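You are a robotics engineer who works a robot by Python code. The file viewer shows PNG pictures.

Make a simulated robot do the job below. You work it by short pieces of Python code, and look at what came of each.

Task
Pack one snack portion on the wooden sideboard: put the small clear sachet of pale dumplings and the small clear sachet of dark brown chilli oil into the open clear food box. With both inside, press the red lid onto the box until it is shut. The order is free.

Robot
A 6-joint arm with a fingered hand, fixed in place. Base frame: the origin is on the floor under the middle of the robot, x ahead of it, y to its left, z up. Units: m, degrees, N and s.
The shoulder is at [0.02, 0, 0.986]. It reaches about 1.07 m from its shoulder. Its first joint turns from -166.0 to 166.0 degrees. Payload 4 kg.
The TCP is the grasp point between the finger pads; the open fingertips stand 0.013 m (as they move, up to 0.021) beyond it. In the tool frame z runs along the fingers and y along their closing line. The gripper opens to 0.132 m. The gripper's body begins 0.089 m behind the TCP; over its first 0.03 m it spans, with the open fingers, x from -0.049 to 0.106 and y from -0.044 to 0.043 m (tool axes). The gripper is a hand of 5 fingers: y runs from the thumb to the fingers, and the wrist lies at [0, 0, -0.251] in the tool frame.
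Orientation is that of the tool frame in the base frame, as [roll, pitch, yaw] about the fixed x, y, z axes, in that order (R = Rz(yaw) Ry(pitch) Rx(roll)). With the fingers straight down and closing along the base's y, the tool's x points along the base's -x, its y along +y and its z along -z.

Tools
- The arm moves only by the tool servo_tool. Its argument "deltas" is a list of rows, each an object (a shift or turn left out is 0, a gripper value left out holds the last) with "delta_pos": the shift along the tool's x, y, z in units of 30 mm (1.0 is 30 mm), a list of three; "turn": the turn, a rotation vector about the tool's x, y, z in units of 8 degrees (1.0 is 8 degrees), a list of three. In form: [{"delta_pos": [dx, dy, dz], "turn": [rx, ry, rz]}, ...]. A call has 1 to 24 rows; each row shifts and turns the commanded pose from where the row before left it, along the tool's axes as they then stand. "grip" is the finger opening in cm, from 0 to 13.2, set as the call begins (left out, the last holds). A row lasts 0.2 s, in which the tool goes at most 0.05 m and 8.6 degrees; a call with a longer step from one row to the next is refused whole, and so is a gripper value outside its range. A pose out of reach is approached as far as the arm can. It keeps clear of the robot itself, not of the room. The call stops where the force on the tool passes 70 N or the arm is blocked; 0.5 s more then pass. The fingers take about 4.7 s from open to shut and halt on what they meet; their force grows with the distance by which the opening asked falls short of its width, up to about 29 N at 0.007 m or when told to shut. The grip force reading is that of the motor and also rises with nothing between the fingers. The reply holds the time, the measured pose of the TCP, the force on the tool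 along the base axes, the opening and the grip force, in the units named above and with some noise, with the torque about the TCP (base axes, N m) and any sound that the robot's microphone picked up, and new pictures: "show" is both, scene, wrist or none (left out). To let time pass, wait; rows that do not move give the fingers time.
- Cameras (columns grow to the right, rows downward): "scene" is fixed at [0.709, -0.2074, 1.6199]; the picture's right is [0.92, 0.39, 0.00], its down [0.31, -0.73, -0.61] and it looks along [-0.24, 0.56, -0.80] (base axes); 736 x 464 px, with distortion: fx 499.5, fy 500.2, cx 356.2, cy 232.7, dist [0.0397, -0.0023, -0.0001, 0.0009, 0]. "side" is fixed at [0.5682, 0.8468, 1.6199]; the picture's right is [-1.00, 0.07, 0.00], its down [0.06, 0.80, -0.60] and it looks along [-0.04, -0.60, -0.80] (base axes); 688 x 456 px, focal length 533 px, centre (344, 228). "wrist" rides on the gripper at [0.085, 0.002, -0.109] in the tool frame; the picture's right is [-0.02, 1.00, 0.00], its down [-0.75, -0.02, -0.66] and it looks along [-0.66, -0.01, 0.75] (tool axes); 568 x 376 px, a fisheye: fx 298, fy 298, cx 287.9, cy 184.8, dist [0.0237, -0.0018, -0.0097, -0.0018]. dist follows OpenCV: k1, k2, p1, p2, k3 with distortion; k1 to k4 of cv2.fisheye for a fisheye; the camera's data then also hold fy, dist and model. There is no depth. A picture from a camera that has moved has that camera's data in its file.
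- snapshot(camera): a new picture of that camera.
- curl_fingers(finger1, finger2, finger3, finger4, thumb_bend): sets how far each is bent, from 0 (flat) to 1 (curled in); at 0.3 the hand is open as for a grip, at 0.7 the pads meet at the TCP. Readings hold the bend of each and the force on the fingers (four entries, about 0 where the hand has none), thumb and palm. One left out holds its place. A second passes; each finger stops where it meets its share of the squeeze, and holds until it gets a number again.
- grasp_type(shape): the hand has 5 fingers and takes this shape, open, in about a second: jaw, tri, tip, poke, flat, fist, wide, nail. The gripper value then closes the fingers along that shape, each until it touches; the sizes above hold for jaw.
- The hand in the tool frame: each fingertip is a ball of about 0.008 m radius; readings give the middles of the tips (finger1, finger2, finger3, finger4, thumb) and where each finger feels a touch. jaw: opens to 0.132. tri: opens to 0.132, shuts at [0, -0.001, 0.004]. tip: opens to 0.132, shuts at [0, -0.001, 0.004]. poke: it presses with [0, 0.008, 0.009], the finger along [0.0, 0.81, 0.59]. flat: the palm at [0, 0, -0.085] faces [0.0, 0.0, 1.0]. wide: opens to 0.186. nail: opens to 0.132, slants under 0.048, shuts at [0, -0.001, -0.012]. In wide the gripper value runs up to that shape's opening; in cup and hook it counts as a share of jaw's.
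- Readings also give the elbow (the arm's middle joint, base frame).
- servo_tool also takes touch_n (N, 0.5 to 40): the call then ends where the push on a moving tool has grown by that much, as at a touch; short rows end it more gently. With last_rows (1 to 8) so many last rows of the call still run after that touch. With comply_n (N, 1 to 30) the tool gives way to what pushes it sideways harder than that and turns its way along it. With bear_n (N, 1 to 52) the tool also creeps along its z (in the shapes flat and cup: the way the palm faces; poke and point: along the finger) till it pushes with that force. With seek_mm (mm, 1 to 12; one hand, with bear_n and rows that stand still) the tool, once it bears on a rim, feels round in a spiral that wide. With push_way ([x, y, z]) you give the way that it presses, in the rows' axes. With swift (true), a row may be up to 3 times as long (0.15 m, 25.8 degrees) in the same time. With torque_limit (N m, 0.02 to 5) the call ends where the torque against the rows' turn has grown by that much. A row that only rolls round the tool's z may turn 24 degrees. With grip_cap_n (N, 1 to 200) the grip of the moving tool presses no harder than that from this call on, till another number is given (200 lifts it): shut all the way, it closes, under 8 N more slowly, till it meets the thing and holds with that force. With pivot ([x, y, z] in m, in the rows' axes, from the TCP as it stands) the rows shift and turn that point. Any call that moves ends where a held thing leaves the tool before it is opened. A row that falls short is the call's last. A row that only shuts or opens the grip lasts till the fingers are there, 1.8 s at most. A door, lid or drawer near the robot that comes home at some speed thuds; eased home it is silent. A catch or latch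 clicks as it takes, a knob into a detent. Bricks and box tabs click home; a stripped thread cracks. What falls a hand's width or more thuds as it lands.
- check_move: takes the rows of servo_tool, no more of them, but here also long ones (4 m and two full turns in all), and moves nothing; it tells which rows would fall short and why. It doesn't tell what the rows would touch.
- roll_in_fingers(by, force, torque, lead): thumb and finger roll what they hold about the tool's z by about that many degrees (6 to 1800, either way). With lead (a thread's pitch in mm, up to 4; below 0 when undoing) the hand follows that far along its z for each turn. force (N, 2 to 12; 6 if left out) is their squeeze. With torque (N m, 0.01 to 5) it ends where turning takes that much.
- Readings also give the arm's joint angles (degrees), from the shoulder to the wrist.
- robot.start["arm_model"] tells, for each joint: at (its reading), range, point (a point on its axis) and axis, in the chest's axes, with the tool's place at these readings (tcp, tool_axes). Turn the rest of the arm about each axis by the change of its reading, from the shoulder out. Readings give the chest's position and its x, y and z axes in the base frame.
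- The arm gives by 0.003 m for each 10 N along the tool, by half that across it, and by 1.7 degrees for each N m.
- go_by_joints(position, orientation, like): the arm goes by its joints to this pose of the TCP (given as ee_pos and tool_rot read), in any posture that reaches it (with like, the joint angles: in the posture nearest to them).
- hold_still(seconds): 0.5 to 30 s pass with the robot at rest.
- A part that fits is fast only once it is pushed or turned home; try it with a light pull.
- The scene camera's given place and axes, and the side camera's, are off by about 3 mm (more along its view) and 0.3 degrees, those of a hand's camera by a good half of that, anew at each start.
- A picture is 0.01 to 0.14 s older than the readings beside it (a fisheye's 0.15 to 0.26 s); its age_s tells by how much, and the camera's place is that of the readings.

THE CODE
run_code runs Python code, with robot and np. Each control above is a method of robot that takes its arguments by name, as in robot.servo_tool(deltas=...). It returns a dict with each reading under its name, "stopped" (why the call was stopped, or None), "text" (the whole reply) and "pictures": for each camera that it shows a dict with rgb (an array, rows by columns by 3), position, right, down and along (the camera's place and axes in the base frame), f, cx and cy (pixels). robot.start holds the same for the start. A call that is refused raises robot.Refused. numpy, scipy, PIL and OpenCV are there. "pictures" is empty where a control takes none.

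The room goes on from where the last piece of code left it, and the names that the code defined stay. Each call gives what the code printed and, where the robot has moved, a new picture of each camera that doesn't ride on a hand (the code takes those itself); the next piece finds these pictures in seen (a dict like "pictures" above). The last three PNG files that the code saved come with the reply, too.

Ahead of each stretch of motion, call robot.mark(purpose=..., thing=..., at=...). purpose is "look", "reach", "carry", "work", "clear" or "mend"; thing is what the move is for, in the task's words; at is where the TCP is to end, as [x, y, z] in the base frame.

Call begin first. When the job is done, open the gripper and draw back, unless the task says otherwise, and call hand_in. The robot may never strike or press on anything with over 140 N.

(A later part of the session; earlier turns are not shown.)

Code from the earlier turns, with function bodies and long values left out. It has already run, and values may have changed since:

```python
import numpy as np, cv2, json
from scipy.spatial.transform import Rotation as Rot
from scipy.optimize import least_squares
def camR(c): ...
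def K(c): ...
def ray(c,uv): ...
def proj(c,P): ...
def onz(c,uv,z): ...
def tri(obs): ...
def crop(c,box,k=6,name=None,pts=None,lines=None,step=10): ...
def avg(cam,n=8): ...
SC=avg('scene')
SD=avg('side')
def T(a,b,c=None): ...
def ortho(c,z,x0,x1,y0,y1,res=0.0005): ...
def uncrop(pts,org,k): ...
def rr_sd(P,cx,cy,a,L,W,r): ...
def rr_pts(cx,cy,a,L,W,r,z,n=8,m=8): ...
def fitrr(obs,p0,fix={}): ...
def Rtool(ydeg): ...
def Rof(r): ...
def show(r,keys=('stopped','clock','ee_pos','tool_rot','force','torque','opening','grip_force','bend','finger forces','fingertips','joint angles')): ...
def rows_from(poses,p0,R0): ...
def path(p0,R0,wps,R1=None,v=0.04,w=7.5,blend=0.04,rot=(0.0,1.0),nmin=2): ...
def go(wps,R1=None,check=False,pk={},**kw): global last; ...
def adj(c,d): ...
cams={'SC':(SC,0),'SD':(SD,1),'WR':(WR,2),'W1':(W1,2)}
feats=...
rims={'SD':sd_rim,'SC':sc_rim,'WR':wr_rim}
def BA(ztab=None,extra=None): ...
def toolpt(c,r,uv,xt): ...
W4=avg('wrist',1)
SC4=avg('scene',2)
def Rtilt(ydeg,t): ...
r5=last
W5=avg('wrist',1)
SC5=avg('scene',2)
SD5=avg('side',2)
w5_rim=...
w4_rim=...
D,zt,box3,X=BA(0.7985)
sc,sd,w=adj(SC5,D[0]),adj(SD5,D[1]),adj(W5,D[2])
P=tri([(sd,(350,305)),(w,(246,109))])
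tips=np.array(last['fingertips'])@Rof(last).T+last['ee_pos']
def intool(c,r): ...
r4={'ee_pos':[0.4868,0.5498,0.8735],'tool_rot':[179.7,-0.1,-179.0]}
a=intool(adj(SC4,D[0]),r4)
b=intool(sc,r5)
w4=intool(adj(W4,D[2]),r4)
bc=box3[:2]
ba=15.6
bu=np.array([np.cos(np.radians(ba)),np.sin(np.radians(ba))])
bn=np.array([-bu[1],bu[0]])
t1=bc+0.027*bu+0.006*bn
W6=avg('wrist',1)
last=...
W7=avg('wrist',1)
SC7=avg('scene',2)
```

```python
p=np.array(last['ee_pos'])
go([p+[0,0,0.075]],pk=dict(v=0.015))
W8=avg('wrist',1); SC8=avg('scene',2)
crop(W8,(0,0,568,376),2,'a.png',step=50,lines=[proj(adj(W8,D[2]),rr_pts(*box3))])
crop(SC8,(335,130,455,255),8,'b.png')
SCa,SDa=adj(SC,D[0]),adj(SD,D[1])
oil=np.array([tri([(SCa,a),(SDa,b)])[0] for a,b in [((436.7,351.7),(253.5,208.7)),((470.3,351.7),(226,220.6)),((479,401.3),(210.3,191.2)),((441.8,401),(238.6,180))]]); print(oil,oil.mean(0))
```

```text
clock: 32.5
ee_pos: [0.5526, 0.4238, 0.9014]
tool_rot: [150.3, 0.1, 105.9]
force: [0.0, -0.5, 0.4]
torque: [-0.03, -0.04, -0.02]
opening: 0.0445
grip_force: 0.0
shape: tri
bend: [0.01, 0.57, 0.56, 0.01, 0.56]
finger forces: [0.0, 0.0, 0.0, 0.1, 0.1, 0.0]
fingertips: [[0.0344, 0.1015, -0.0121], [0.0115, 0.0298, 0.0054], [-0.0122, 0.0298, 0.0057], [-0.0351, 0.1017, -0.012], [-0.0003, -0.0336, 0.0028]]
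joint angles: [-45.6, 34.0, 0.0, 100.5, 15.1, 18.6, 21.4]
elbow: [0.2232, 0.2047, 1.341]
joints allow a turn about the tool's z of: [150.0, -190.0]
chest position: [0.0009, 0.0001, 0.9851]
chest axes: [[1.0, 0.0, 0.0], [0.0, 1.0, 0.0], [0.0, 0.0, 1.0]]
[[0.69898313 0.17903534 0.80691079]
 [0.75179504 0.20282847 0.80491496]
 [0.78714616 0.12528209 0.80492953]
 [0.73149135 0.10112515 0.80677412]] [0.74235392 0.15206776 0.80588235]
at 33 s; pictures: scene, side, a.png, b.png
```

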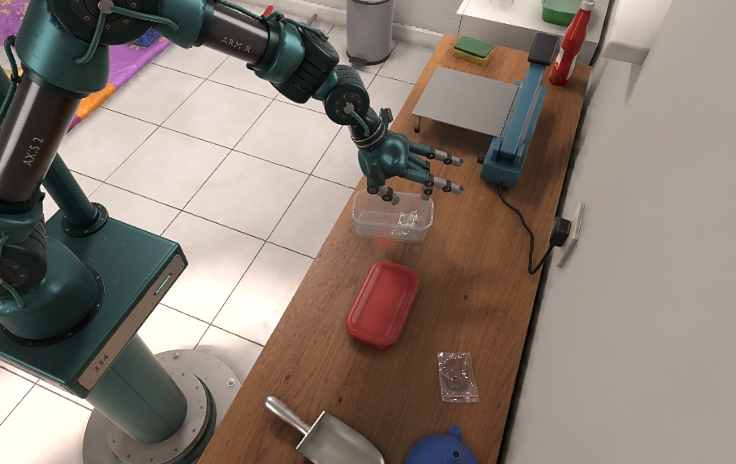

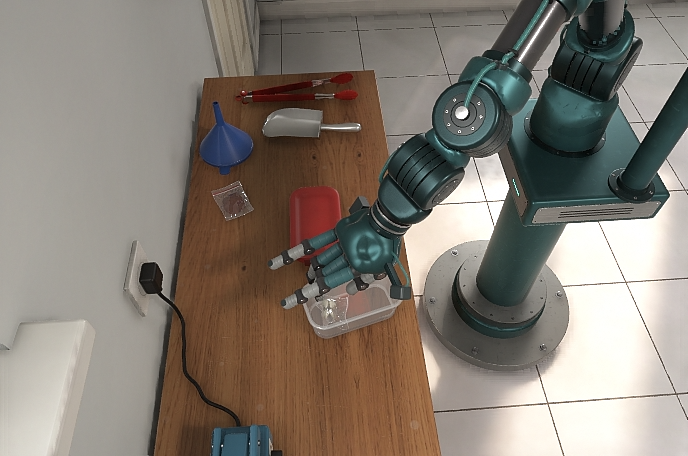

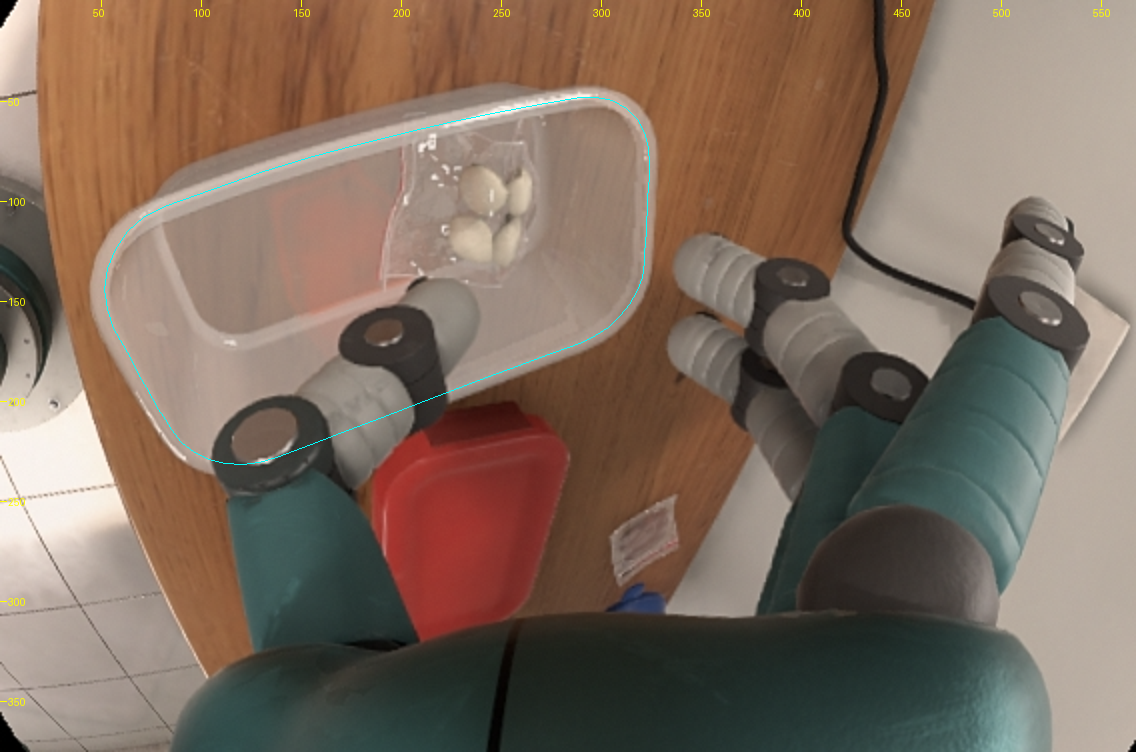

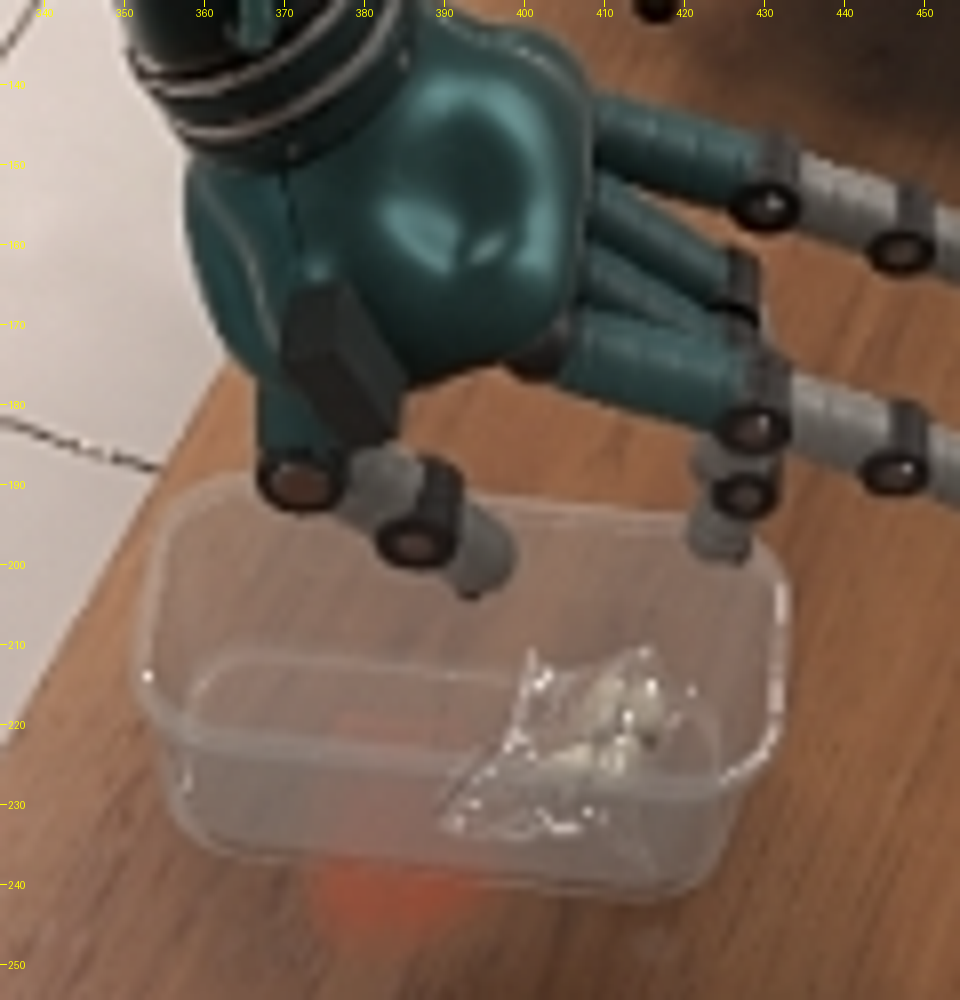

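```python
oc=oil.mean(0)[:2]; oa=113.6
robot.mark(purpose='reach',thing='sachet of dark brown chilli oil',at=[oc[0],oc[1],0.814])
wps=[(0.58,0.385,0.935),(*oc,0.925),(*oc,0.86)]
p0=np.array(last['ee_pos']);R0=Rof(last)
rows=rows_from(path(p0,R0,wps,Rtool(oa),rot=(0,0.9)),p0,R0)
ck=robot.check_move(deltas=rows); print(len(rows),ck['text'])
if 'every row is in reach' in ck['text']:
    last=robot.servo_tool(deltas=rows,grip=10.6); show(last); r9=last
    W9=avg('wrist',2); SC9=avg('scene',4); SD9=avg('side',4)
    crop(W9,(0,0,568,376),2,'a.png',step=50,lines=[proj(adj(W9,D[2]),np.r_[oil,oil[:1]]),proj(adj(W9,D[2]),rr_pts(*box3))])
    crop(SD9,(280,240,420,360),8,'b.png',lines=[proj(adj(SD9,D[1]),rr_pts(*box3))])
```

```text
17 every row is in reach
fingertips at the last pose, as now bent (base frame): [[0.67, 0.232, 0.873], [0.719, 0.175, 0.855], [0.741, 0.184, 0.856], [0.734, 0.259, 0.873], [0.755, 0.122, 0.857]]
clock: 36.5
ee_pos: [0.7415, 0.1526, 0.8597]
tool_rot: [179.9, 0.2, -156.5]
force: [-0.2, -0.5, 0.2]
torque: [0.01, -0.01, -0.01]
opening: 0.1059
grip_force: 0.1
shape: tri
bend: [0.01, 0.38, 0.38, 0.01, 0.38]
finger forces: [0.0, 0.0, 0.0, 0.0, 0.0, 0.0]
fingertips: [[0.0344, 0.1015, -0.0121], [0.0112, 0.0604, 0.0063], [-0.0123, 0.0596, 0.0062], [-0.0351, 0.1017, -0.012], [0.0003, -0.0636, 0.0038]]
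joint angles: [-11.9, 54.5, 0.0, 58.9, -0.4, 66.5, -101.2]
elbow: [0.4035, 0.08, 1.2178]
joints allow a turn about the tool's z of: [270.0, -70.0]
chest position: [0.0009, 0.0001, 0.9851]
chest axes: [[1.0, 0.0, 0.0], [0.0, 1.0, 0.0], [0.0, 0.0, 1.0]]
at 37 s; pictures: scene, side, a.png, b.png
```

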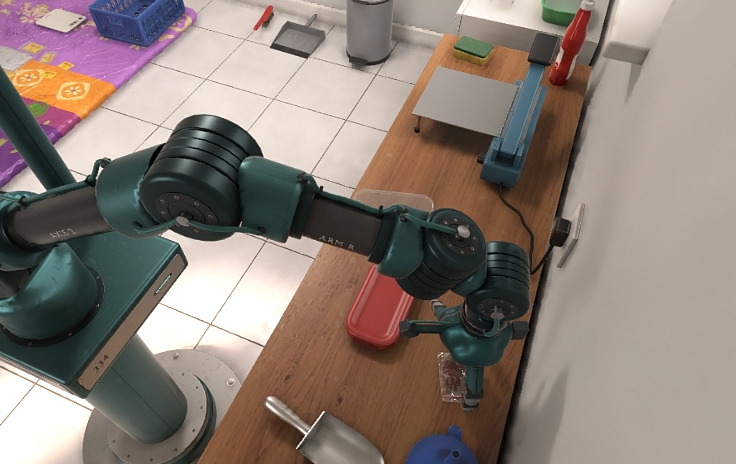

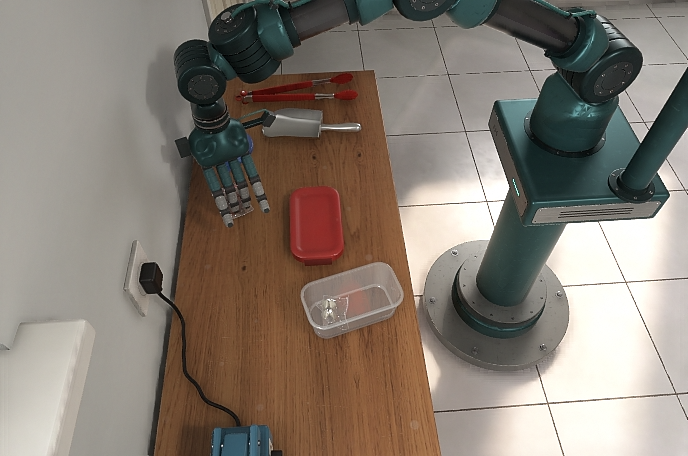

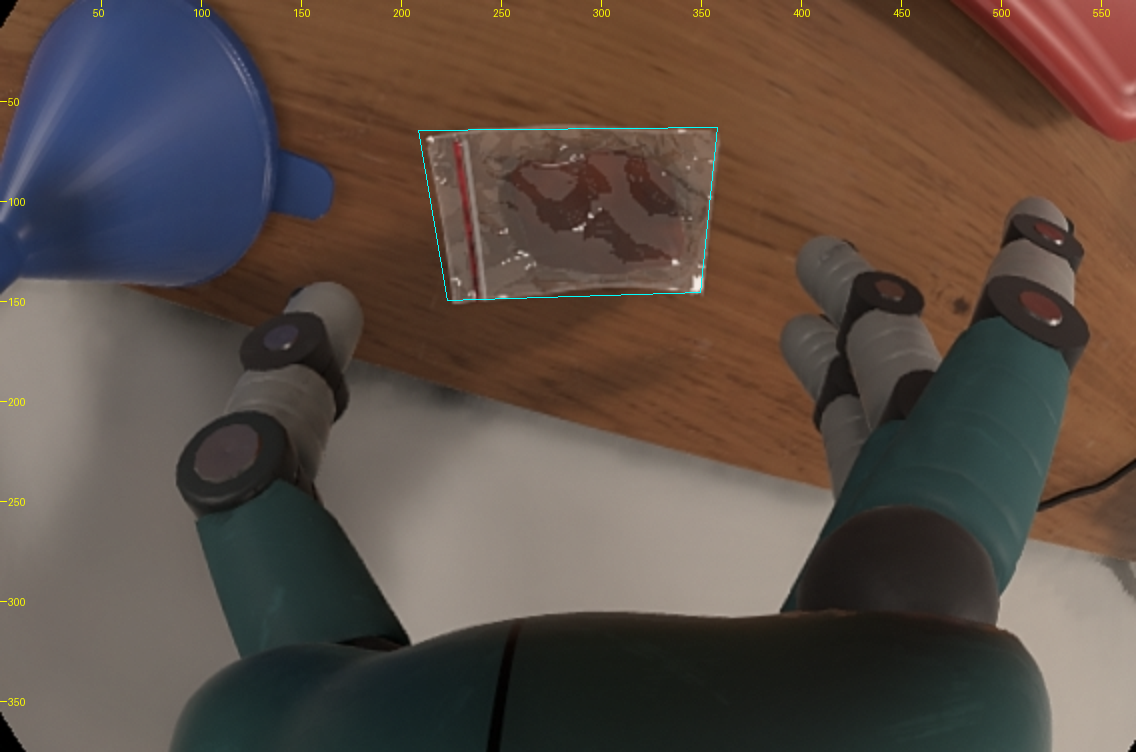

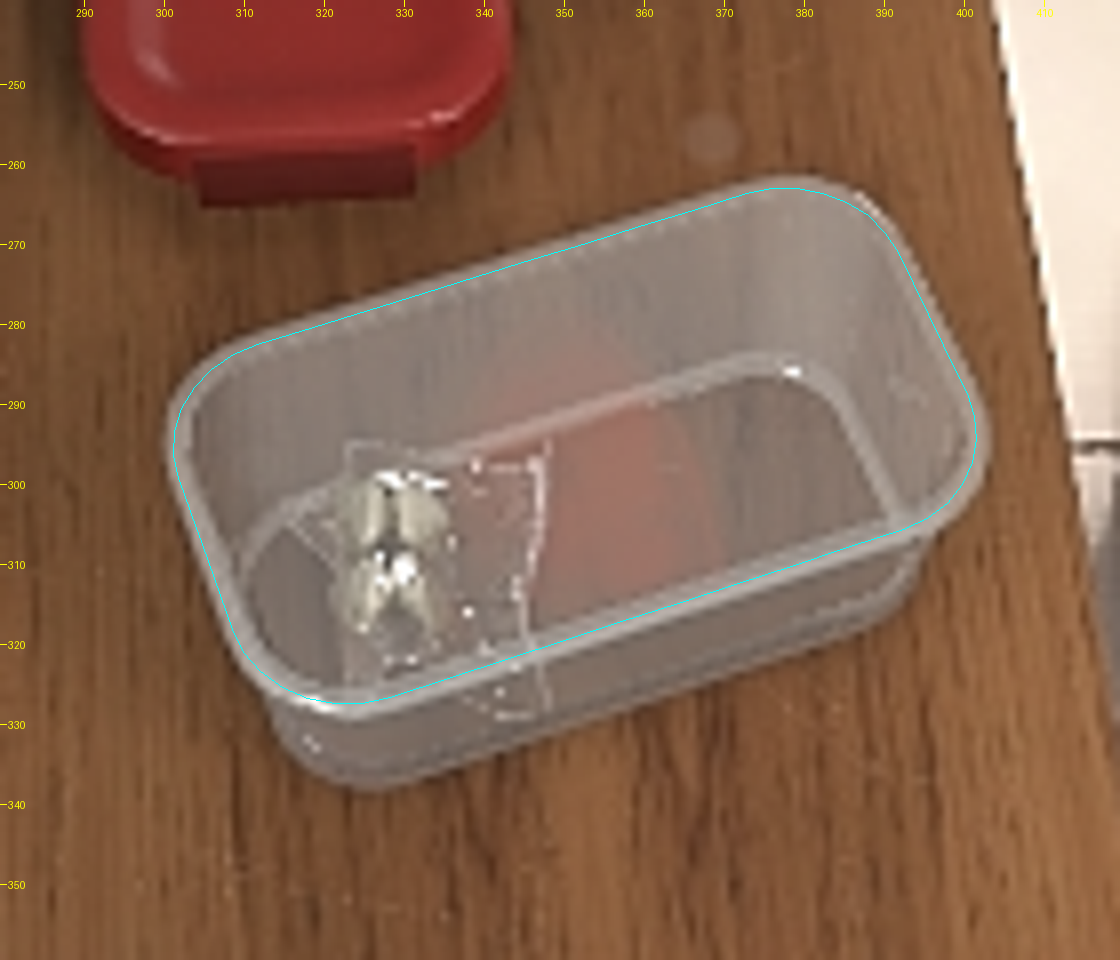

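```python
ou=np.array([np.cos(np.radians(oa)),np.sin(np.radians(oa))])
g=oc+0.002*ou
go([(*g,0.8145)],Rtool(oa),pk=dict(v=0.009))
if last['stopped'] is None and last['ee_pos'][2]<0.8157 and np.linalg.norm(last['force'])<8:
    last=robot.servo_tool(deltas=[{}],grip=0,grip_cap_n=6); show(last)
W10=avg('wrist',1); SC10=avg('scene',2)
crop(W10,(0,0,568,376),2,'a.png',step=50)
crop(SC10,(410,320,520,430),8,'b.png')
```

```text
clock: 38.5
ee_pos: [0.7422, 0.1531, 0.8155]
tool_rot: [179.9, 0.2, -156.6]
force: [-0.3, 0.1, -0.2]
torque: [-0.03, 0.02, 0.0]
opening: 0.1059
grip_force: 0.1
shape: tri
bend: [0.01, 0.38, 0.38, 0.01, 0.38]
finger forces: [0.0, 0.1, 0.0, 0.0, 0.0, 0.0]
fingertips: [[0.0344, 0.1015, -0.0121], [0.0112, 0.0604, 0.0063], [-0.0123, 0.0596, 0.0062], [-0.0351, 0.1017, -0.012], [0.0003, -0.0636, 0.0038]]
joint angles: [-11.9, 57.1, 0.0, 60.9, -0.3, 61.9, -101.2]
elbow: [0.4153, 0.084, 1.1971]
joints allow a turn about the tool's z of: [270.0, -70.0]
chest position: [0.0009, 0.0001, 0.9851]
chest axes: [[1.0, 0.0, 0.0], [0.0, 1.0, 0.0], [0.0, 0.0, 1.0]]
clock: 44.1
ee_pos: [0.7424, 0.153, 0.8158]
tool_rot: [179.9, 0.1, -156.4]
force: [-0.2, -0.1, 1.5]
mean force: [-0.08, -0.06, 0.32]
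torque: [-0.02, 0.0, 0.01]
opening: 0.0
grip_force: 5.9
shape: tri
bend: [0.02, 0.72, 0.72, 0.02, 0.66]
finger forces: [0.2, 0.0, 0.0, 0.1, 0.0, 0.1]
fingertips: [[0.0349, 0.1022, -0.0116], [0.0121, 0.0021, 0.0061], [-0.0123, 0.0007, 0.0045], [-0.0352, 0.1015, -0.011], [0.0001, -0.0188, 0.003]]
joint angles: [-11.9, 57.1, 0.0, 60.9, -0.3, 61.9, -101.3]
elbow: [0.4153, 0.084, 1.1971]
joints allow a turn about the tool's z of: [270.0, -70.0]
chest position: [0.0009, 0.0001, 0.9851]
chest axes: [[1.0, 0.0, 0.0], [0.0, 1.0, 0.0], [0.0, 0.0, 1.0]]
at 44 s; pictures: scene, side, a.png, b.png
```

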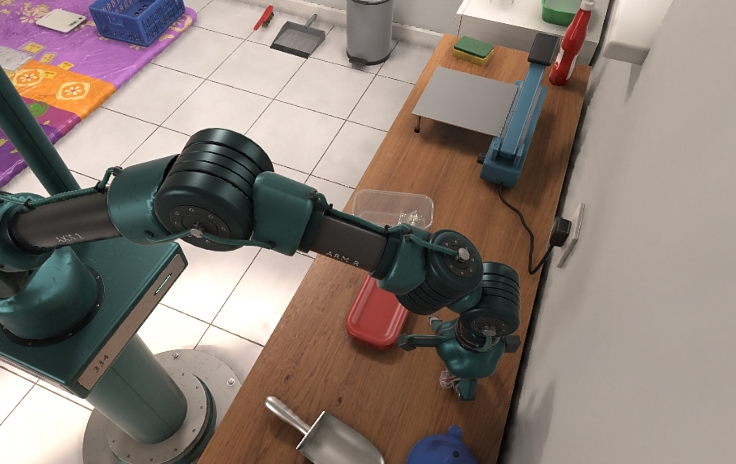

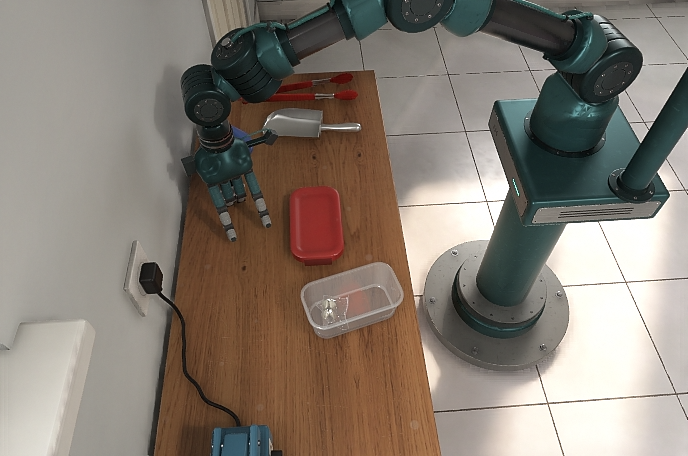

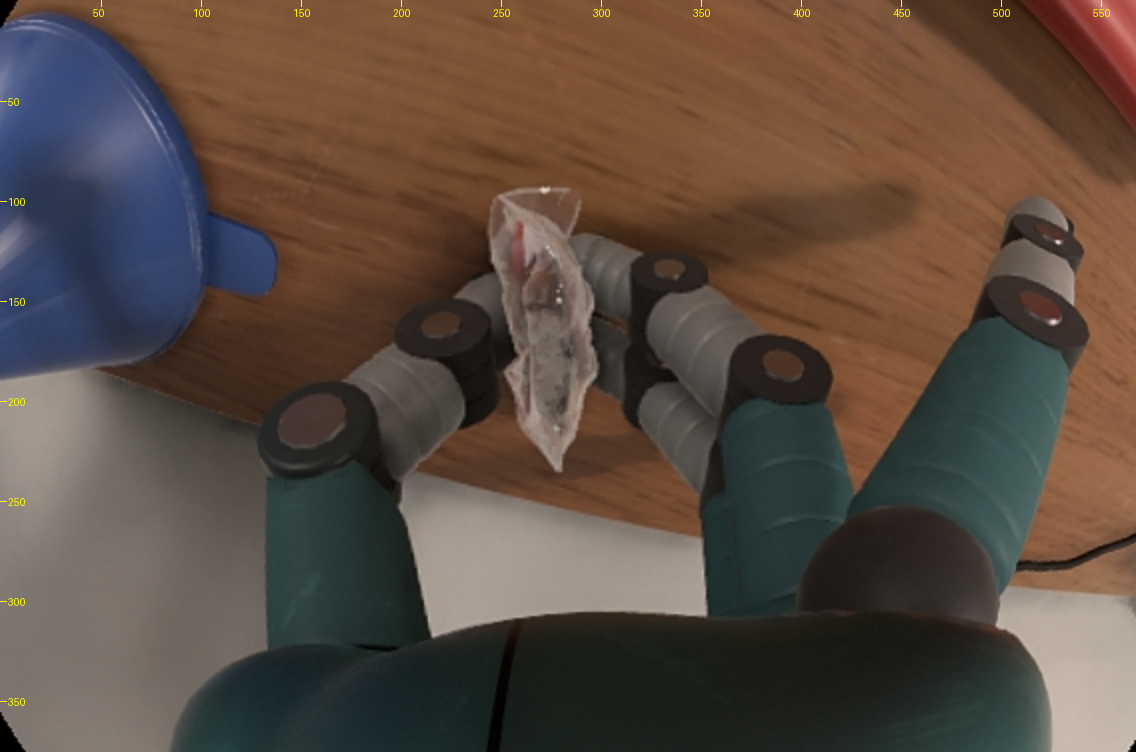

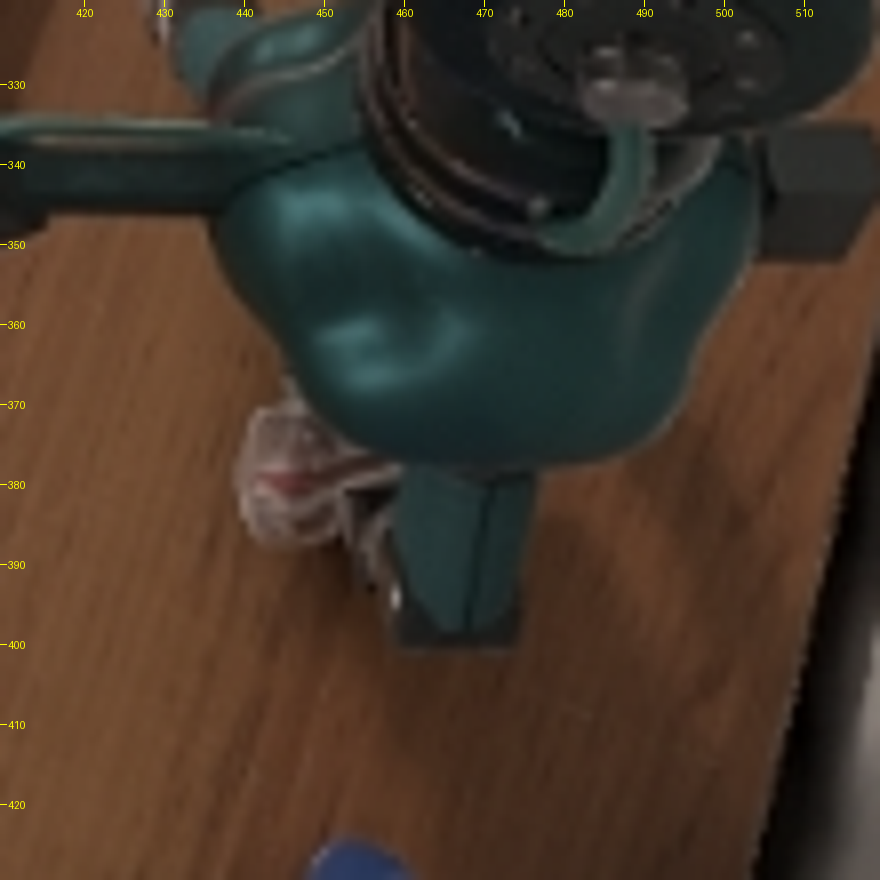

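```python
t2=bc-0.027*bu
robot.mark(purpose='carry',thing='sachet of dark brown chilli oil',at=[t2[0],t2[1],0.836])
p=np.array(last['ee_pos'])
go([p+[0,0,0.05]],pk=dict(v=0.012)); r11=last
W11=avg('wrist',1); SC11=avg('scene',1)
crop(W11,(0,0,568,376),2,'a.png',step=50)
p=np.array(last['ee_pos'])
wps=[(p[0]-0.02,p[1]+0.02,0.925),(*t2,0.925),(*t2,0.895)]
go(wps,Rtilt(ba+180,28),pk=dict(v=0.025,w=7),check=True)
```

```text
clock: 46.2
ee_pos: [0.742, 0.1541, 0.8655]
tool_rot: [179.9, 0.1, -156.4]
force: [0.1, 0.0, 0.0]
torque: [0.0, 0.02, -0.02]
opening: 0.0
grip_force: 5.9
shape: tri
bend: [0.24, 0.72, 0.73, 0.24, 0.66]
finger forces: [0.1, 0.0, 0.0, 0.0, 0.0, 0.0]
fingertips: [[0.0355, 0.0798, 0.0032], [0.0131, 0.0014, 0.0044], [-0.0116, 0.0003, 0.0045], [-0.0344, 0.0803, 0.0024], [-0.0004, -0.0158, 0.003]]
joint angles: [-12.0, 54.3, 0.0, 58.5, -0.4, 67.1, -101.1]
elbow: [0.4037, 0.0803, 1.2182]
joints allow a turn about the tool's z of: [270.0, -70.0]
chest position: [0.0009, 0.0001, 0.9851]
chest axes: [[1.0, 0.0, 0.0], [0.0, 1.0, 0.0], [0.0, 0.0, 1.0]]
18 would fall short: row 9, 10, 11, 12, 13, 14, 15, 16 (row 9: the arm can't take that pose from this posture; short by 0.026 m and 7.0 degrees; another posture of the arm reaches the last pose)
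fingertips at the last pose, as now bent (base frame): [[0.442, 0.352, 0.93], [0.503, 0.392, 0.891], [0.497, 0.415, 0.89], [0.424, 0.419, 0.93], [0.515, 0.408, 0.884]]
at 47 s; pictures: scene, side, a.png
```

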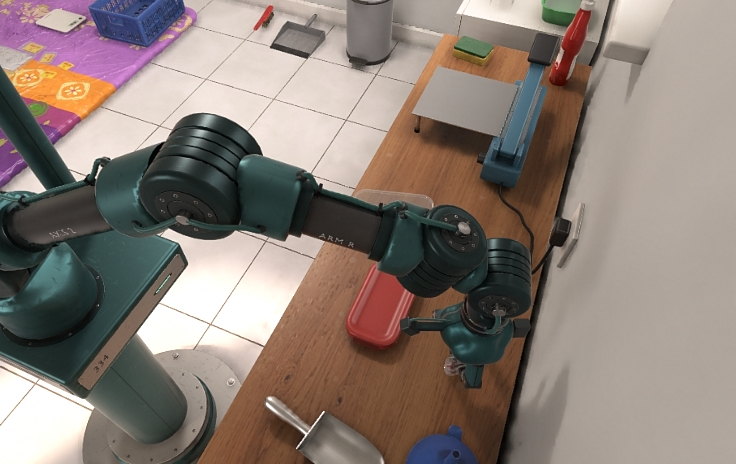

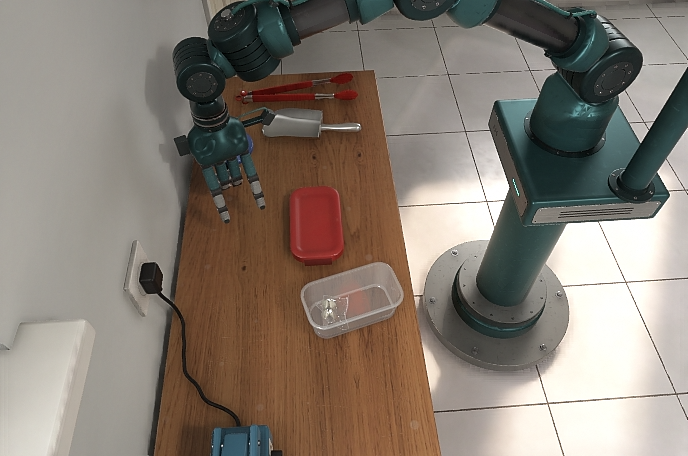

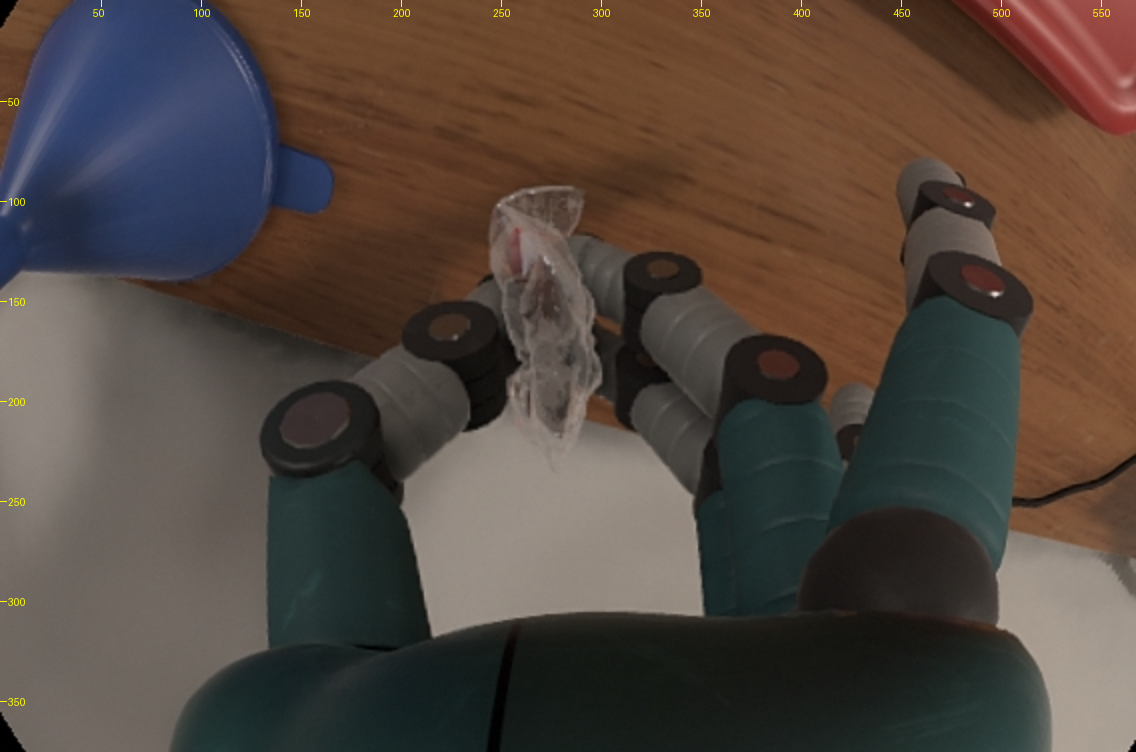

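```python
AM=robot.start['arm_model']; CH=np.array(robot.start['chest position'])
def FK(q):
    p=np.array(AM['tcp'],float); R=np.array(AM['tool_axes'],float).T
    for i in range(6,-1,-1):
        if i==2: continue
        ax=np.array(AM['axis'][i]); M=Rot.from_rotvec(ax/np.linalg.norm(ax)*np.radians(q[i]-AM['at'][i])).as_matrix(); o=np.array(AM['point'][i])
        p=o+M@(p-o); R=M@R
    return p+CH,R
def IK(p,R,q0):
    def f(x):
        a,b=FK(np.insert(x,2,0)); return np.r_[a-p,0.3*Rot.from_matrix(b@R.T).as_rotvec()]
    r=least_squares(f,np.delete(np.array(q0,float),2)); return np.insert(r.x,2,0),np.linalg.norm(r.fun)
def jpath(wps,R1,**pk):
    q=last['joint angles']
    for P,R in path(np.array(last['ee_pos']),Rof(last),wps,R1,**pk):
        q,e=IK(P,R,q); print(P.round(3),np.degrees(np.arccos(-R[2,2])).round(1),q.round(1),round(e,4))
jpath(wps,Rtilt(ba+180,28),v=0.025,w=7)
print(IK(np.r_[t2,0.836],Rtilt(ba+180,28),[-36,55,0,55,-10,95,-160]))
```

```text
[0.739 0.157 0.873] 0.4 [ -12.1   53.7    0.    58.5   -0.9   68.  -101.6] 0.0
[0.734 0.162 0.888] 1.1 [ -12.2   52.8    0.    57.8   -2.3   70.1 -102.2] 0.0
[0.725 0.171 0.909] 2.6 [ -12.4   51.8    0.    56.6   -5.5   73.6 -102.6] 0.0
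[0.711 0.186 0.922] 4.3 [ -13.1   50.7    0.    56.8   -9.9   75.7 -102.3] 0.0
[0.693 0.204 0.925] 6.2 [ -13.9   50.2    0.    57.7  -14.7   76.9 -101.8] 0.0
[0.676 0.222 0.925] 8.3 [ -14.8   50.1    0.    58.2  -20.4   78.1 -100.9] 0.0
[0.659 0.24  0.925] 10.4 [-15.5  50.6   0.   57.7 -28.3  79.8 -98.4] 0.0
[0.642 0.258 0.925] 12.7 [-15.3  53.4   0.   52.9 -47.7  83.  -85.3] 0.0002
[0.624 0.276 0.925] 14.9 [-16.9  52.9   0.   54.6 -49.9  83.  -88. ] 0.0057
[0.607 0.294 0.925] 17.1 [-18.7  52.5   0.   56.2 -51.8  83.  -90.8] 0.0113
[0.59  0.312 0.925] 19.3 [-20.5  52.1   0.   57.7 -53.4  83.1 -93.7] 0.017
[0.573 0.33  0.925] 21.2 [-22.4  51.9   0.   59.  -54.7  83.2 -96.6] 0.0224
[0.555 0.348 0.925] 23.0 [-24.4  51.7   0.   60.1 -56.   83.3 -99.2] 0.0275
[0.538 0.366 0.925] 24.6 [ -26.4   51.6    0.    61.   -57.2   83.3 -101.3] 0.0322
[0.521 0.384 0.925] 26.0 [ -28.4   51.5    0.    61.7  -58.5   83.2 -102.7] 0.0363
[0.504 0.401 0.918] 27.1 [ -30.3   52.2    0.    61.9  -59.9   82.9 -103.5] 0.0379
[0.501 0.404 0.903] 27.7 [ -30.8   53.6    0.    61.5  -59.4   83.  -105.8] 0.0356
[0.501 0.404 0.895] 28.0 [ -30.9   54.4    0.    61.2  -58.8   83.1 -107.2] 0.0341
(array([ -42.38066832,   66.85756105,    0.        ,   43.65607038,
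         68.59385056,  103.13070262, -224.05688587]), np.float64(3.810942966873108e-07))
at 47 s; pictures: none, as the robot has not moved
```

```python
print('idle',toolpt(W11,last,[(491,140),(478.5,98.5)],0.045).round(4))
r7={'ee_pos':[0.5526,0.4238,0.9014],'tool_rot':[150.3,0.1,105.9]}
print('act 44',toolpt(W8,r7,[(445,191),(396,137.5)],0.022).round(4),'thumb',toolpt(W8,r7,[(132,217),(191.5,165.5)],0.011).round(4))
t2=bc-0.025*bu
wps=[(p[0]-0.02,p[1]+0.02,0.905),(*t2,0.905),(*t2,0.885)]
jpath(wps,Rtilt(ba+180,11),v=0.025,w=7)
print(IK(np.r_[t2,0.834],Rtilt(ba+180,11),[-36,50,0,70,-20,70,-140]))
go(wps,Rtilt(ba+180,11),pk=dict(v=0.025,w=7),check=True)
```

```text
idle [[ 0.045   0.0546 -0.0524]
 [ 0.045   0.0663 -0.0264]]
act 44 [[ 0.022   0.0502 -0.046 ]
 [ 0.022   0.0421 -0.0151]] thumb [[ 0.011  -0.0555 -0.0451]
 [ 0.011  -0.0395 -0.0164]]
[0.739 0.157 0.872] 0.2 [ -12.2   53.5    0.    59.    -0.5   67.5 -101.8] 0.0
[0.732 0.164 0.885] 0.5 [ -12.7   52.3    0.    59.5   -1.    68.5 -102.9] 0.0
[0.72  0.177 0.899] 1.0 [ -13.7   50.5    0.    60.9   -2.    69.3 -104.9] 0.0
[0.704 0.193 0.904] 1.7 [ -15.1   49.     0.    63.2   -3.    69.1 -107.2] 0.0
[0.688 0.21  0.905] 2.4 [ -16.5   47.8    0.    65.6   -4.    68.5 -110. ] 0.0
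[0.672 0.227 0.905] 3.3 [ -18.    46.8    0.    67.6   -4.9   68.2 -113.3] 0.0
[0.655 0.244 0.905] 4.1 [ -19.5   46.     0.    69.3   -5.9   68.  -117. ] 0.0
[0.639 0.261 0.905] 5.0 [ -21.1   45.3    0.    70.8   -6.8   68.1 -120.8] 0.0
[0.623 0.278 0.905] 5.9 [ -22.8   44.8    0.    71.9   -7.6   68.3 -124.8] 0.0
[0.607 0.295 0.905] 6.7 [ -24.5   44.4    0.    72.9   -8.3   68.6 -128.8] 0.0
[0.591 0.313 0.905] 7.6 [ -26.3   44.     0.    73.6   -9.    68.9 -132.6] 0.0
[0.575 0.33  0.905] 8.3 [ -28.2   43.8    0.    74.3   -9.7   69.3 -136.2] 0.0
[0.559 0.347 0.905] 9.1 [ -30.1   43.6    0.    74.7  -10.2   69.7 -139.4] 0.0
[0.542 0.364 0.905] 9.7 [ -32.    43.5    0.    75.1  -10.8   70.1 -142.2] 0.0
[0.526 0.381 0.905] 10.2 [ -34.    43.4    0.    75.3  -11.4   70.4 -144.3] 0.0
[0.51  0.398 0.902] 10.7 [ -35.9   43.5    0.    75.6  -11.9   70.4 -145.7] 0.0
[0.503 0.405 0.893] 10.9 [ -36.9   44.1    0.    76.1  -11.6   69.5 -147.3] 0.0
[0.503 0.405 0.885] 11.0 [ -36.9   44.6    0.    76.5  -11.1   68.8 -148.6] 0.0
(array([ -37.20500593,   47.7359287 ,    0.        ,   78.9113865 ,
         -9.00438488,   63.29961903, -150.70164653]), np.float64(1.6869285290431665e-07))
18 every row is in reach
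fingertips at the last pose, as now bent (base frame): [[0.437, 0.35, 0.897], [0.506, 0.393, 0.88], [0.5, 0.416, 0.88], [0.419, 0.418, 0.897], [0.519, 0.409, 0.879]]
at 47 s; pictures: scene, side
```

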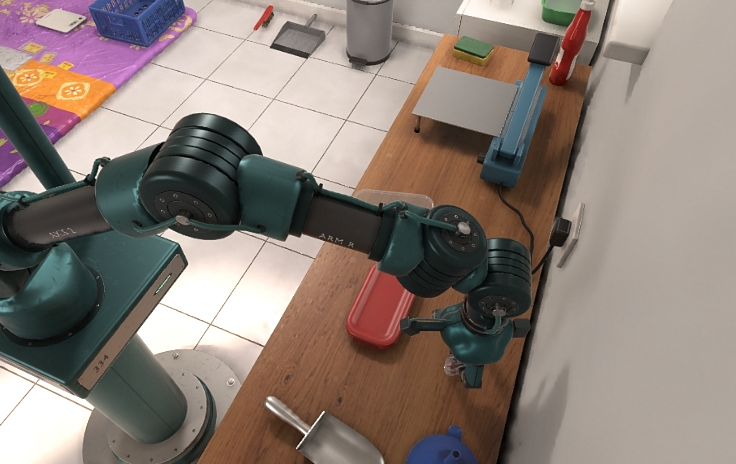

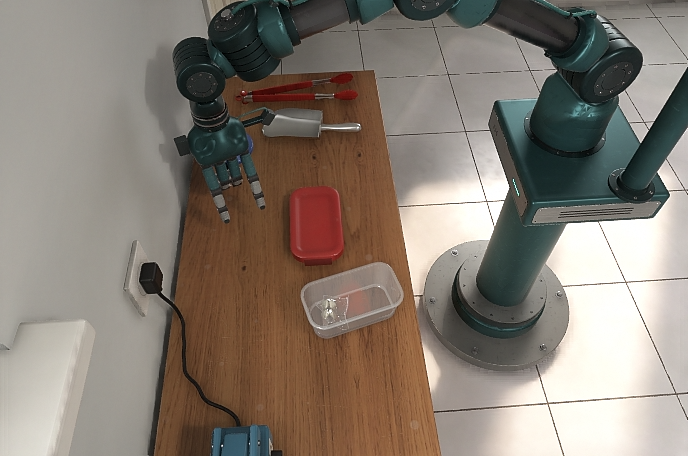

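```python
Rp=Rtilt(ba+180,16)
wps=[(p[0]-0.02,p[1]+0.02,0.912),(*t2,0.912),(*t2,0.89)]
jpath(wps,Rp,v=0.025,w=7)
p0=np.array(last['ee_pos']);R0=Rof(last)
rows=rows_from(path(p0,R0,wps,Rp,v=0.025,w=7),p0,R0)
ck=robot.check_move(deltas=rows); print(len(rows),ck['text'])
if 'every row is in reach' in ck['text']:
    last=robot.servo_tool(deltas=rows); show(last); r12=last
    W12=avg('wrist',1); SC12=avg('scene',2); SD12=avg('side',2)
    crop(W12,(0,0,568,376),2,'a.png',step=50,lines=[proj(adj(W12,D[2]),rr_pts(*box3))])
    crop(SC12,(320,130,455,255),8,'b.png')
    crop(SD12,(290,240,430,360),8,'c.png')
```

```text
[0.739 0.157 0.872] 0.2 [ -12.2   53.6    0.    58.9   -0.6   67.6 -101.8] 0.0
[0.733 0.163 0.886] 0.7 [ -12.5   52.5    0.    58.9   -1.4   69.  -102.8] 0.0
[0.722 0.174 0.903] 1.5 [ -13.3   50.9    0.    59.5   -2.9   70.8 -104.4] 0.0
[0.706 0.191 0.911] 2.4 [ -14.5   49.4    0.    61.3   -4.6   71.2 -106.2] 0.0
[0.69  0.208 0.912] 3.5 [ -15.8   48.4    0.    63.3   -6.3   71.1 -108.5] 0.0
[0.674 0.225 0.912] 4.7 [ -17.1   47.6    0.    65.    -8.    71.2 -111.2] 0.0
[0.657 0.243 0.912] 6.0 [ -18.5   46.9    0.    66.4   -9.7   71.5 -114.2] 0.0
[0.641 0.26  0.912] 7.3 [ -20.    46.5    0.    67.4  -11.5   72.1 -117.3] 0.0
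[0.624 0.277 0.912] 8.5 [ -21.5   46.2    0.    68.2  -13.2   72.8 -120.5] 0.0
[0.608 0.295 0.912] 9.8 [ -23.2   46.     0.    68.7  -14.9   73.6 -123.6] 0.0
[0.591 0.312 0.912] 11.0 [ -24.8   46.     0.    69.1  -16.7   74.4 -126.5] 0.0
[0.575 0.329 0.912] 12.1 [ -26.6   46.     0.    69.3  -18.4   75.3 -129.2] 0.0
[0.559 0.347 0.912] 13.2 [ -28.3   46.1    0.    69.3  -20.1   76.1 -131.4] 0.0
[0.542 0.364 0.912] 14.1 [ -30.2   46.2    0.    69.2  -21.9   76.8 -133. ] 0.0
[0.526 0.381 0.912] 14.9 [ -32.    46.4    0.    69.1  -23.8   77.5 -134. ] 0.0
[0.509 0.398 0.909] 15.5 [ -33.9   46.7    0.    69.1  -25.1   77.6 -134.8] 0.0
[0.503 0.405 0.898] 15.9 [ -34.8   47.3    0.    69.8  -23.7   76.7 -137.4] 0.0
[0.503 0.405 0.89 ] 16.0 [ -35.    47.8    0.    70.2  -22.4   76.1 -139.5] 0.0
18 every row is in reach
fingertips at the last pose, as now bent (base frame): [[0.439, 0.351, 0.909], [0.505, 0.393, 0.885], [0.5, 0.416, 0.885], [0.42, 0.418, 0.909], [0.518, 0.409, 0.882]]
clock: 50.6
ee_pos: [0.5045, 0.4035, 0.891]
tool_rot: [163.3, -0.1, -74.5]
force: [0.2, -0.1, 0.2]
torque: [0.05, 0.02, 0.02]
opening: 0.0
grip_force: 6.1
shape: tri
bend: [0.24, 0.73, 0.73, 0.24, 0.66]
finger forces: [0.0, 0.0, 0.1, 0.0, 0.1, 0.0]
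fingertips: [[0.0355, 0.0798, 0.0032], [0.0131, 0.0014, 0.0044], [-0.0116, 0.0003, 0.0045], [-0.0344, 0.0803, 0.0024], [-0.0004, -0.0158, 0.003]]
joint angles: [-34.5, 48.5, 0.0, 69.1, -24.6, 77.0, -137.6]
elbow: [0.3242, 0.2073, 1.2542]
joints allow a turn about the tool's z of: [310.0, -30.0]
chest position: [0.0009, 0.0001, 0.9851]
chest axes: [[1.0, 0.0, 0.0], [0.0, 1.0, 0.0], [0.0, 0.0, 1.0]]
at 51 s; pictures: scene, side, a.png, b.png, c.png
```

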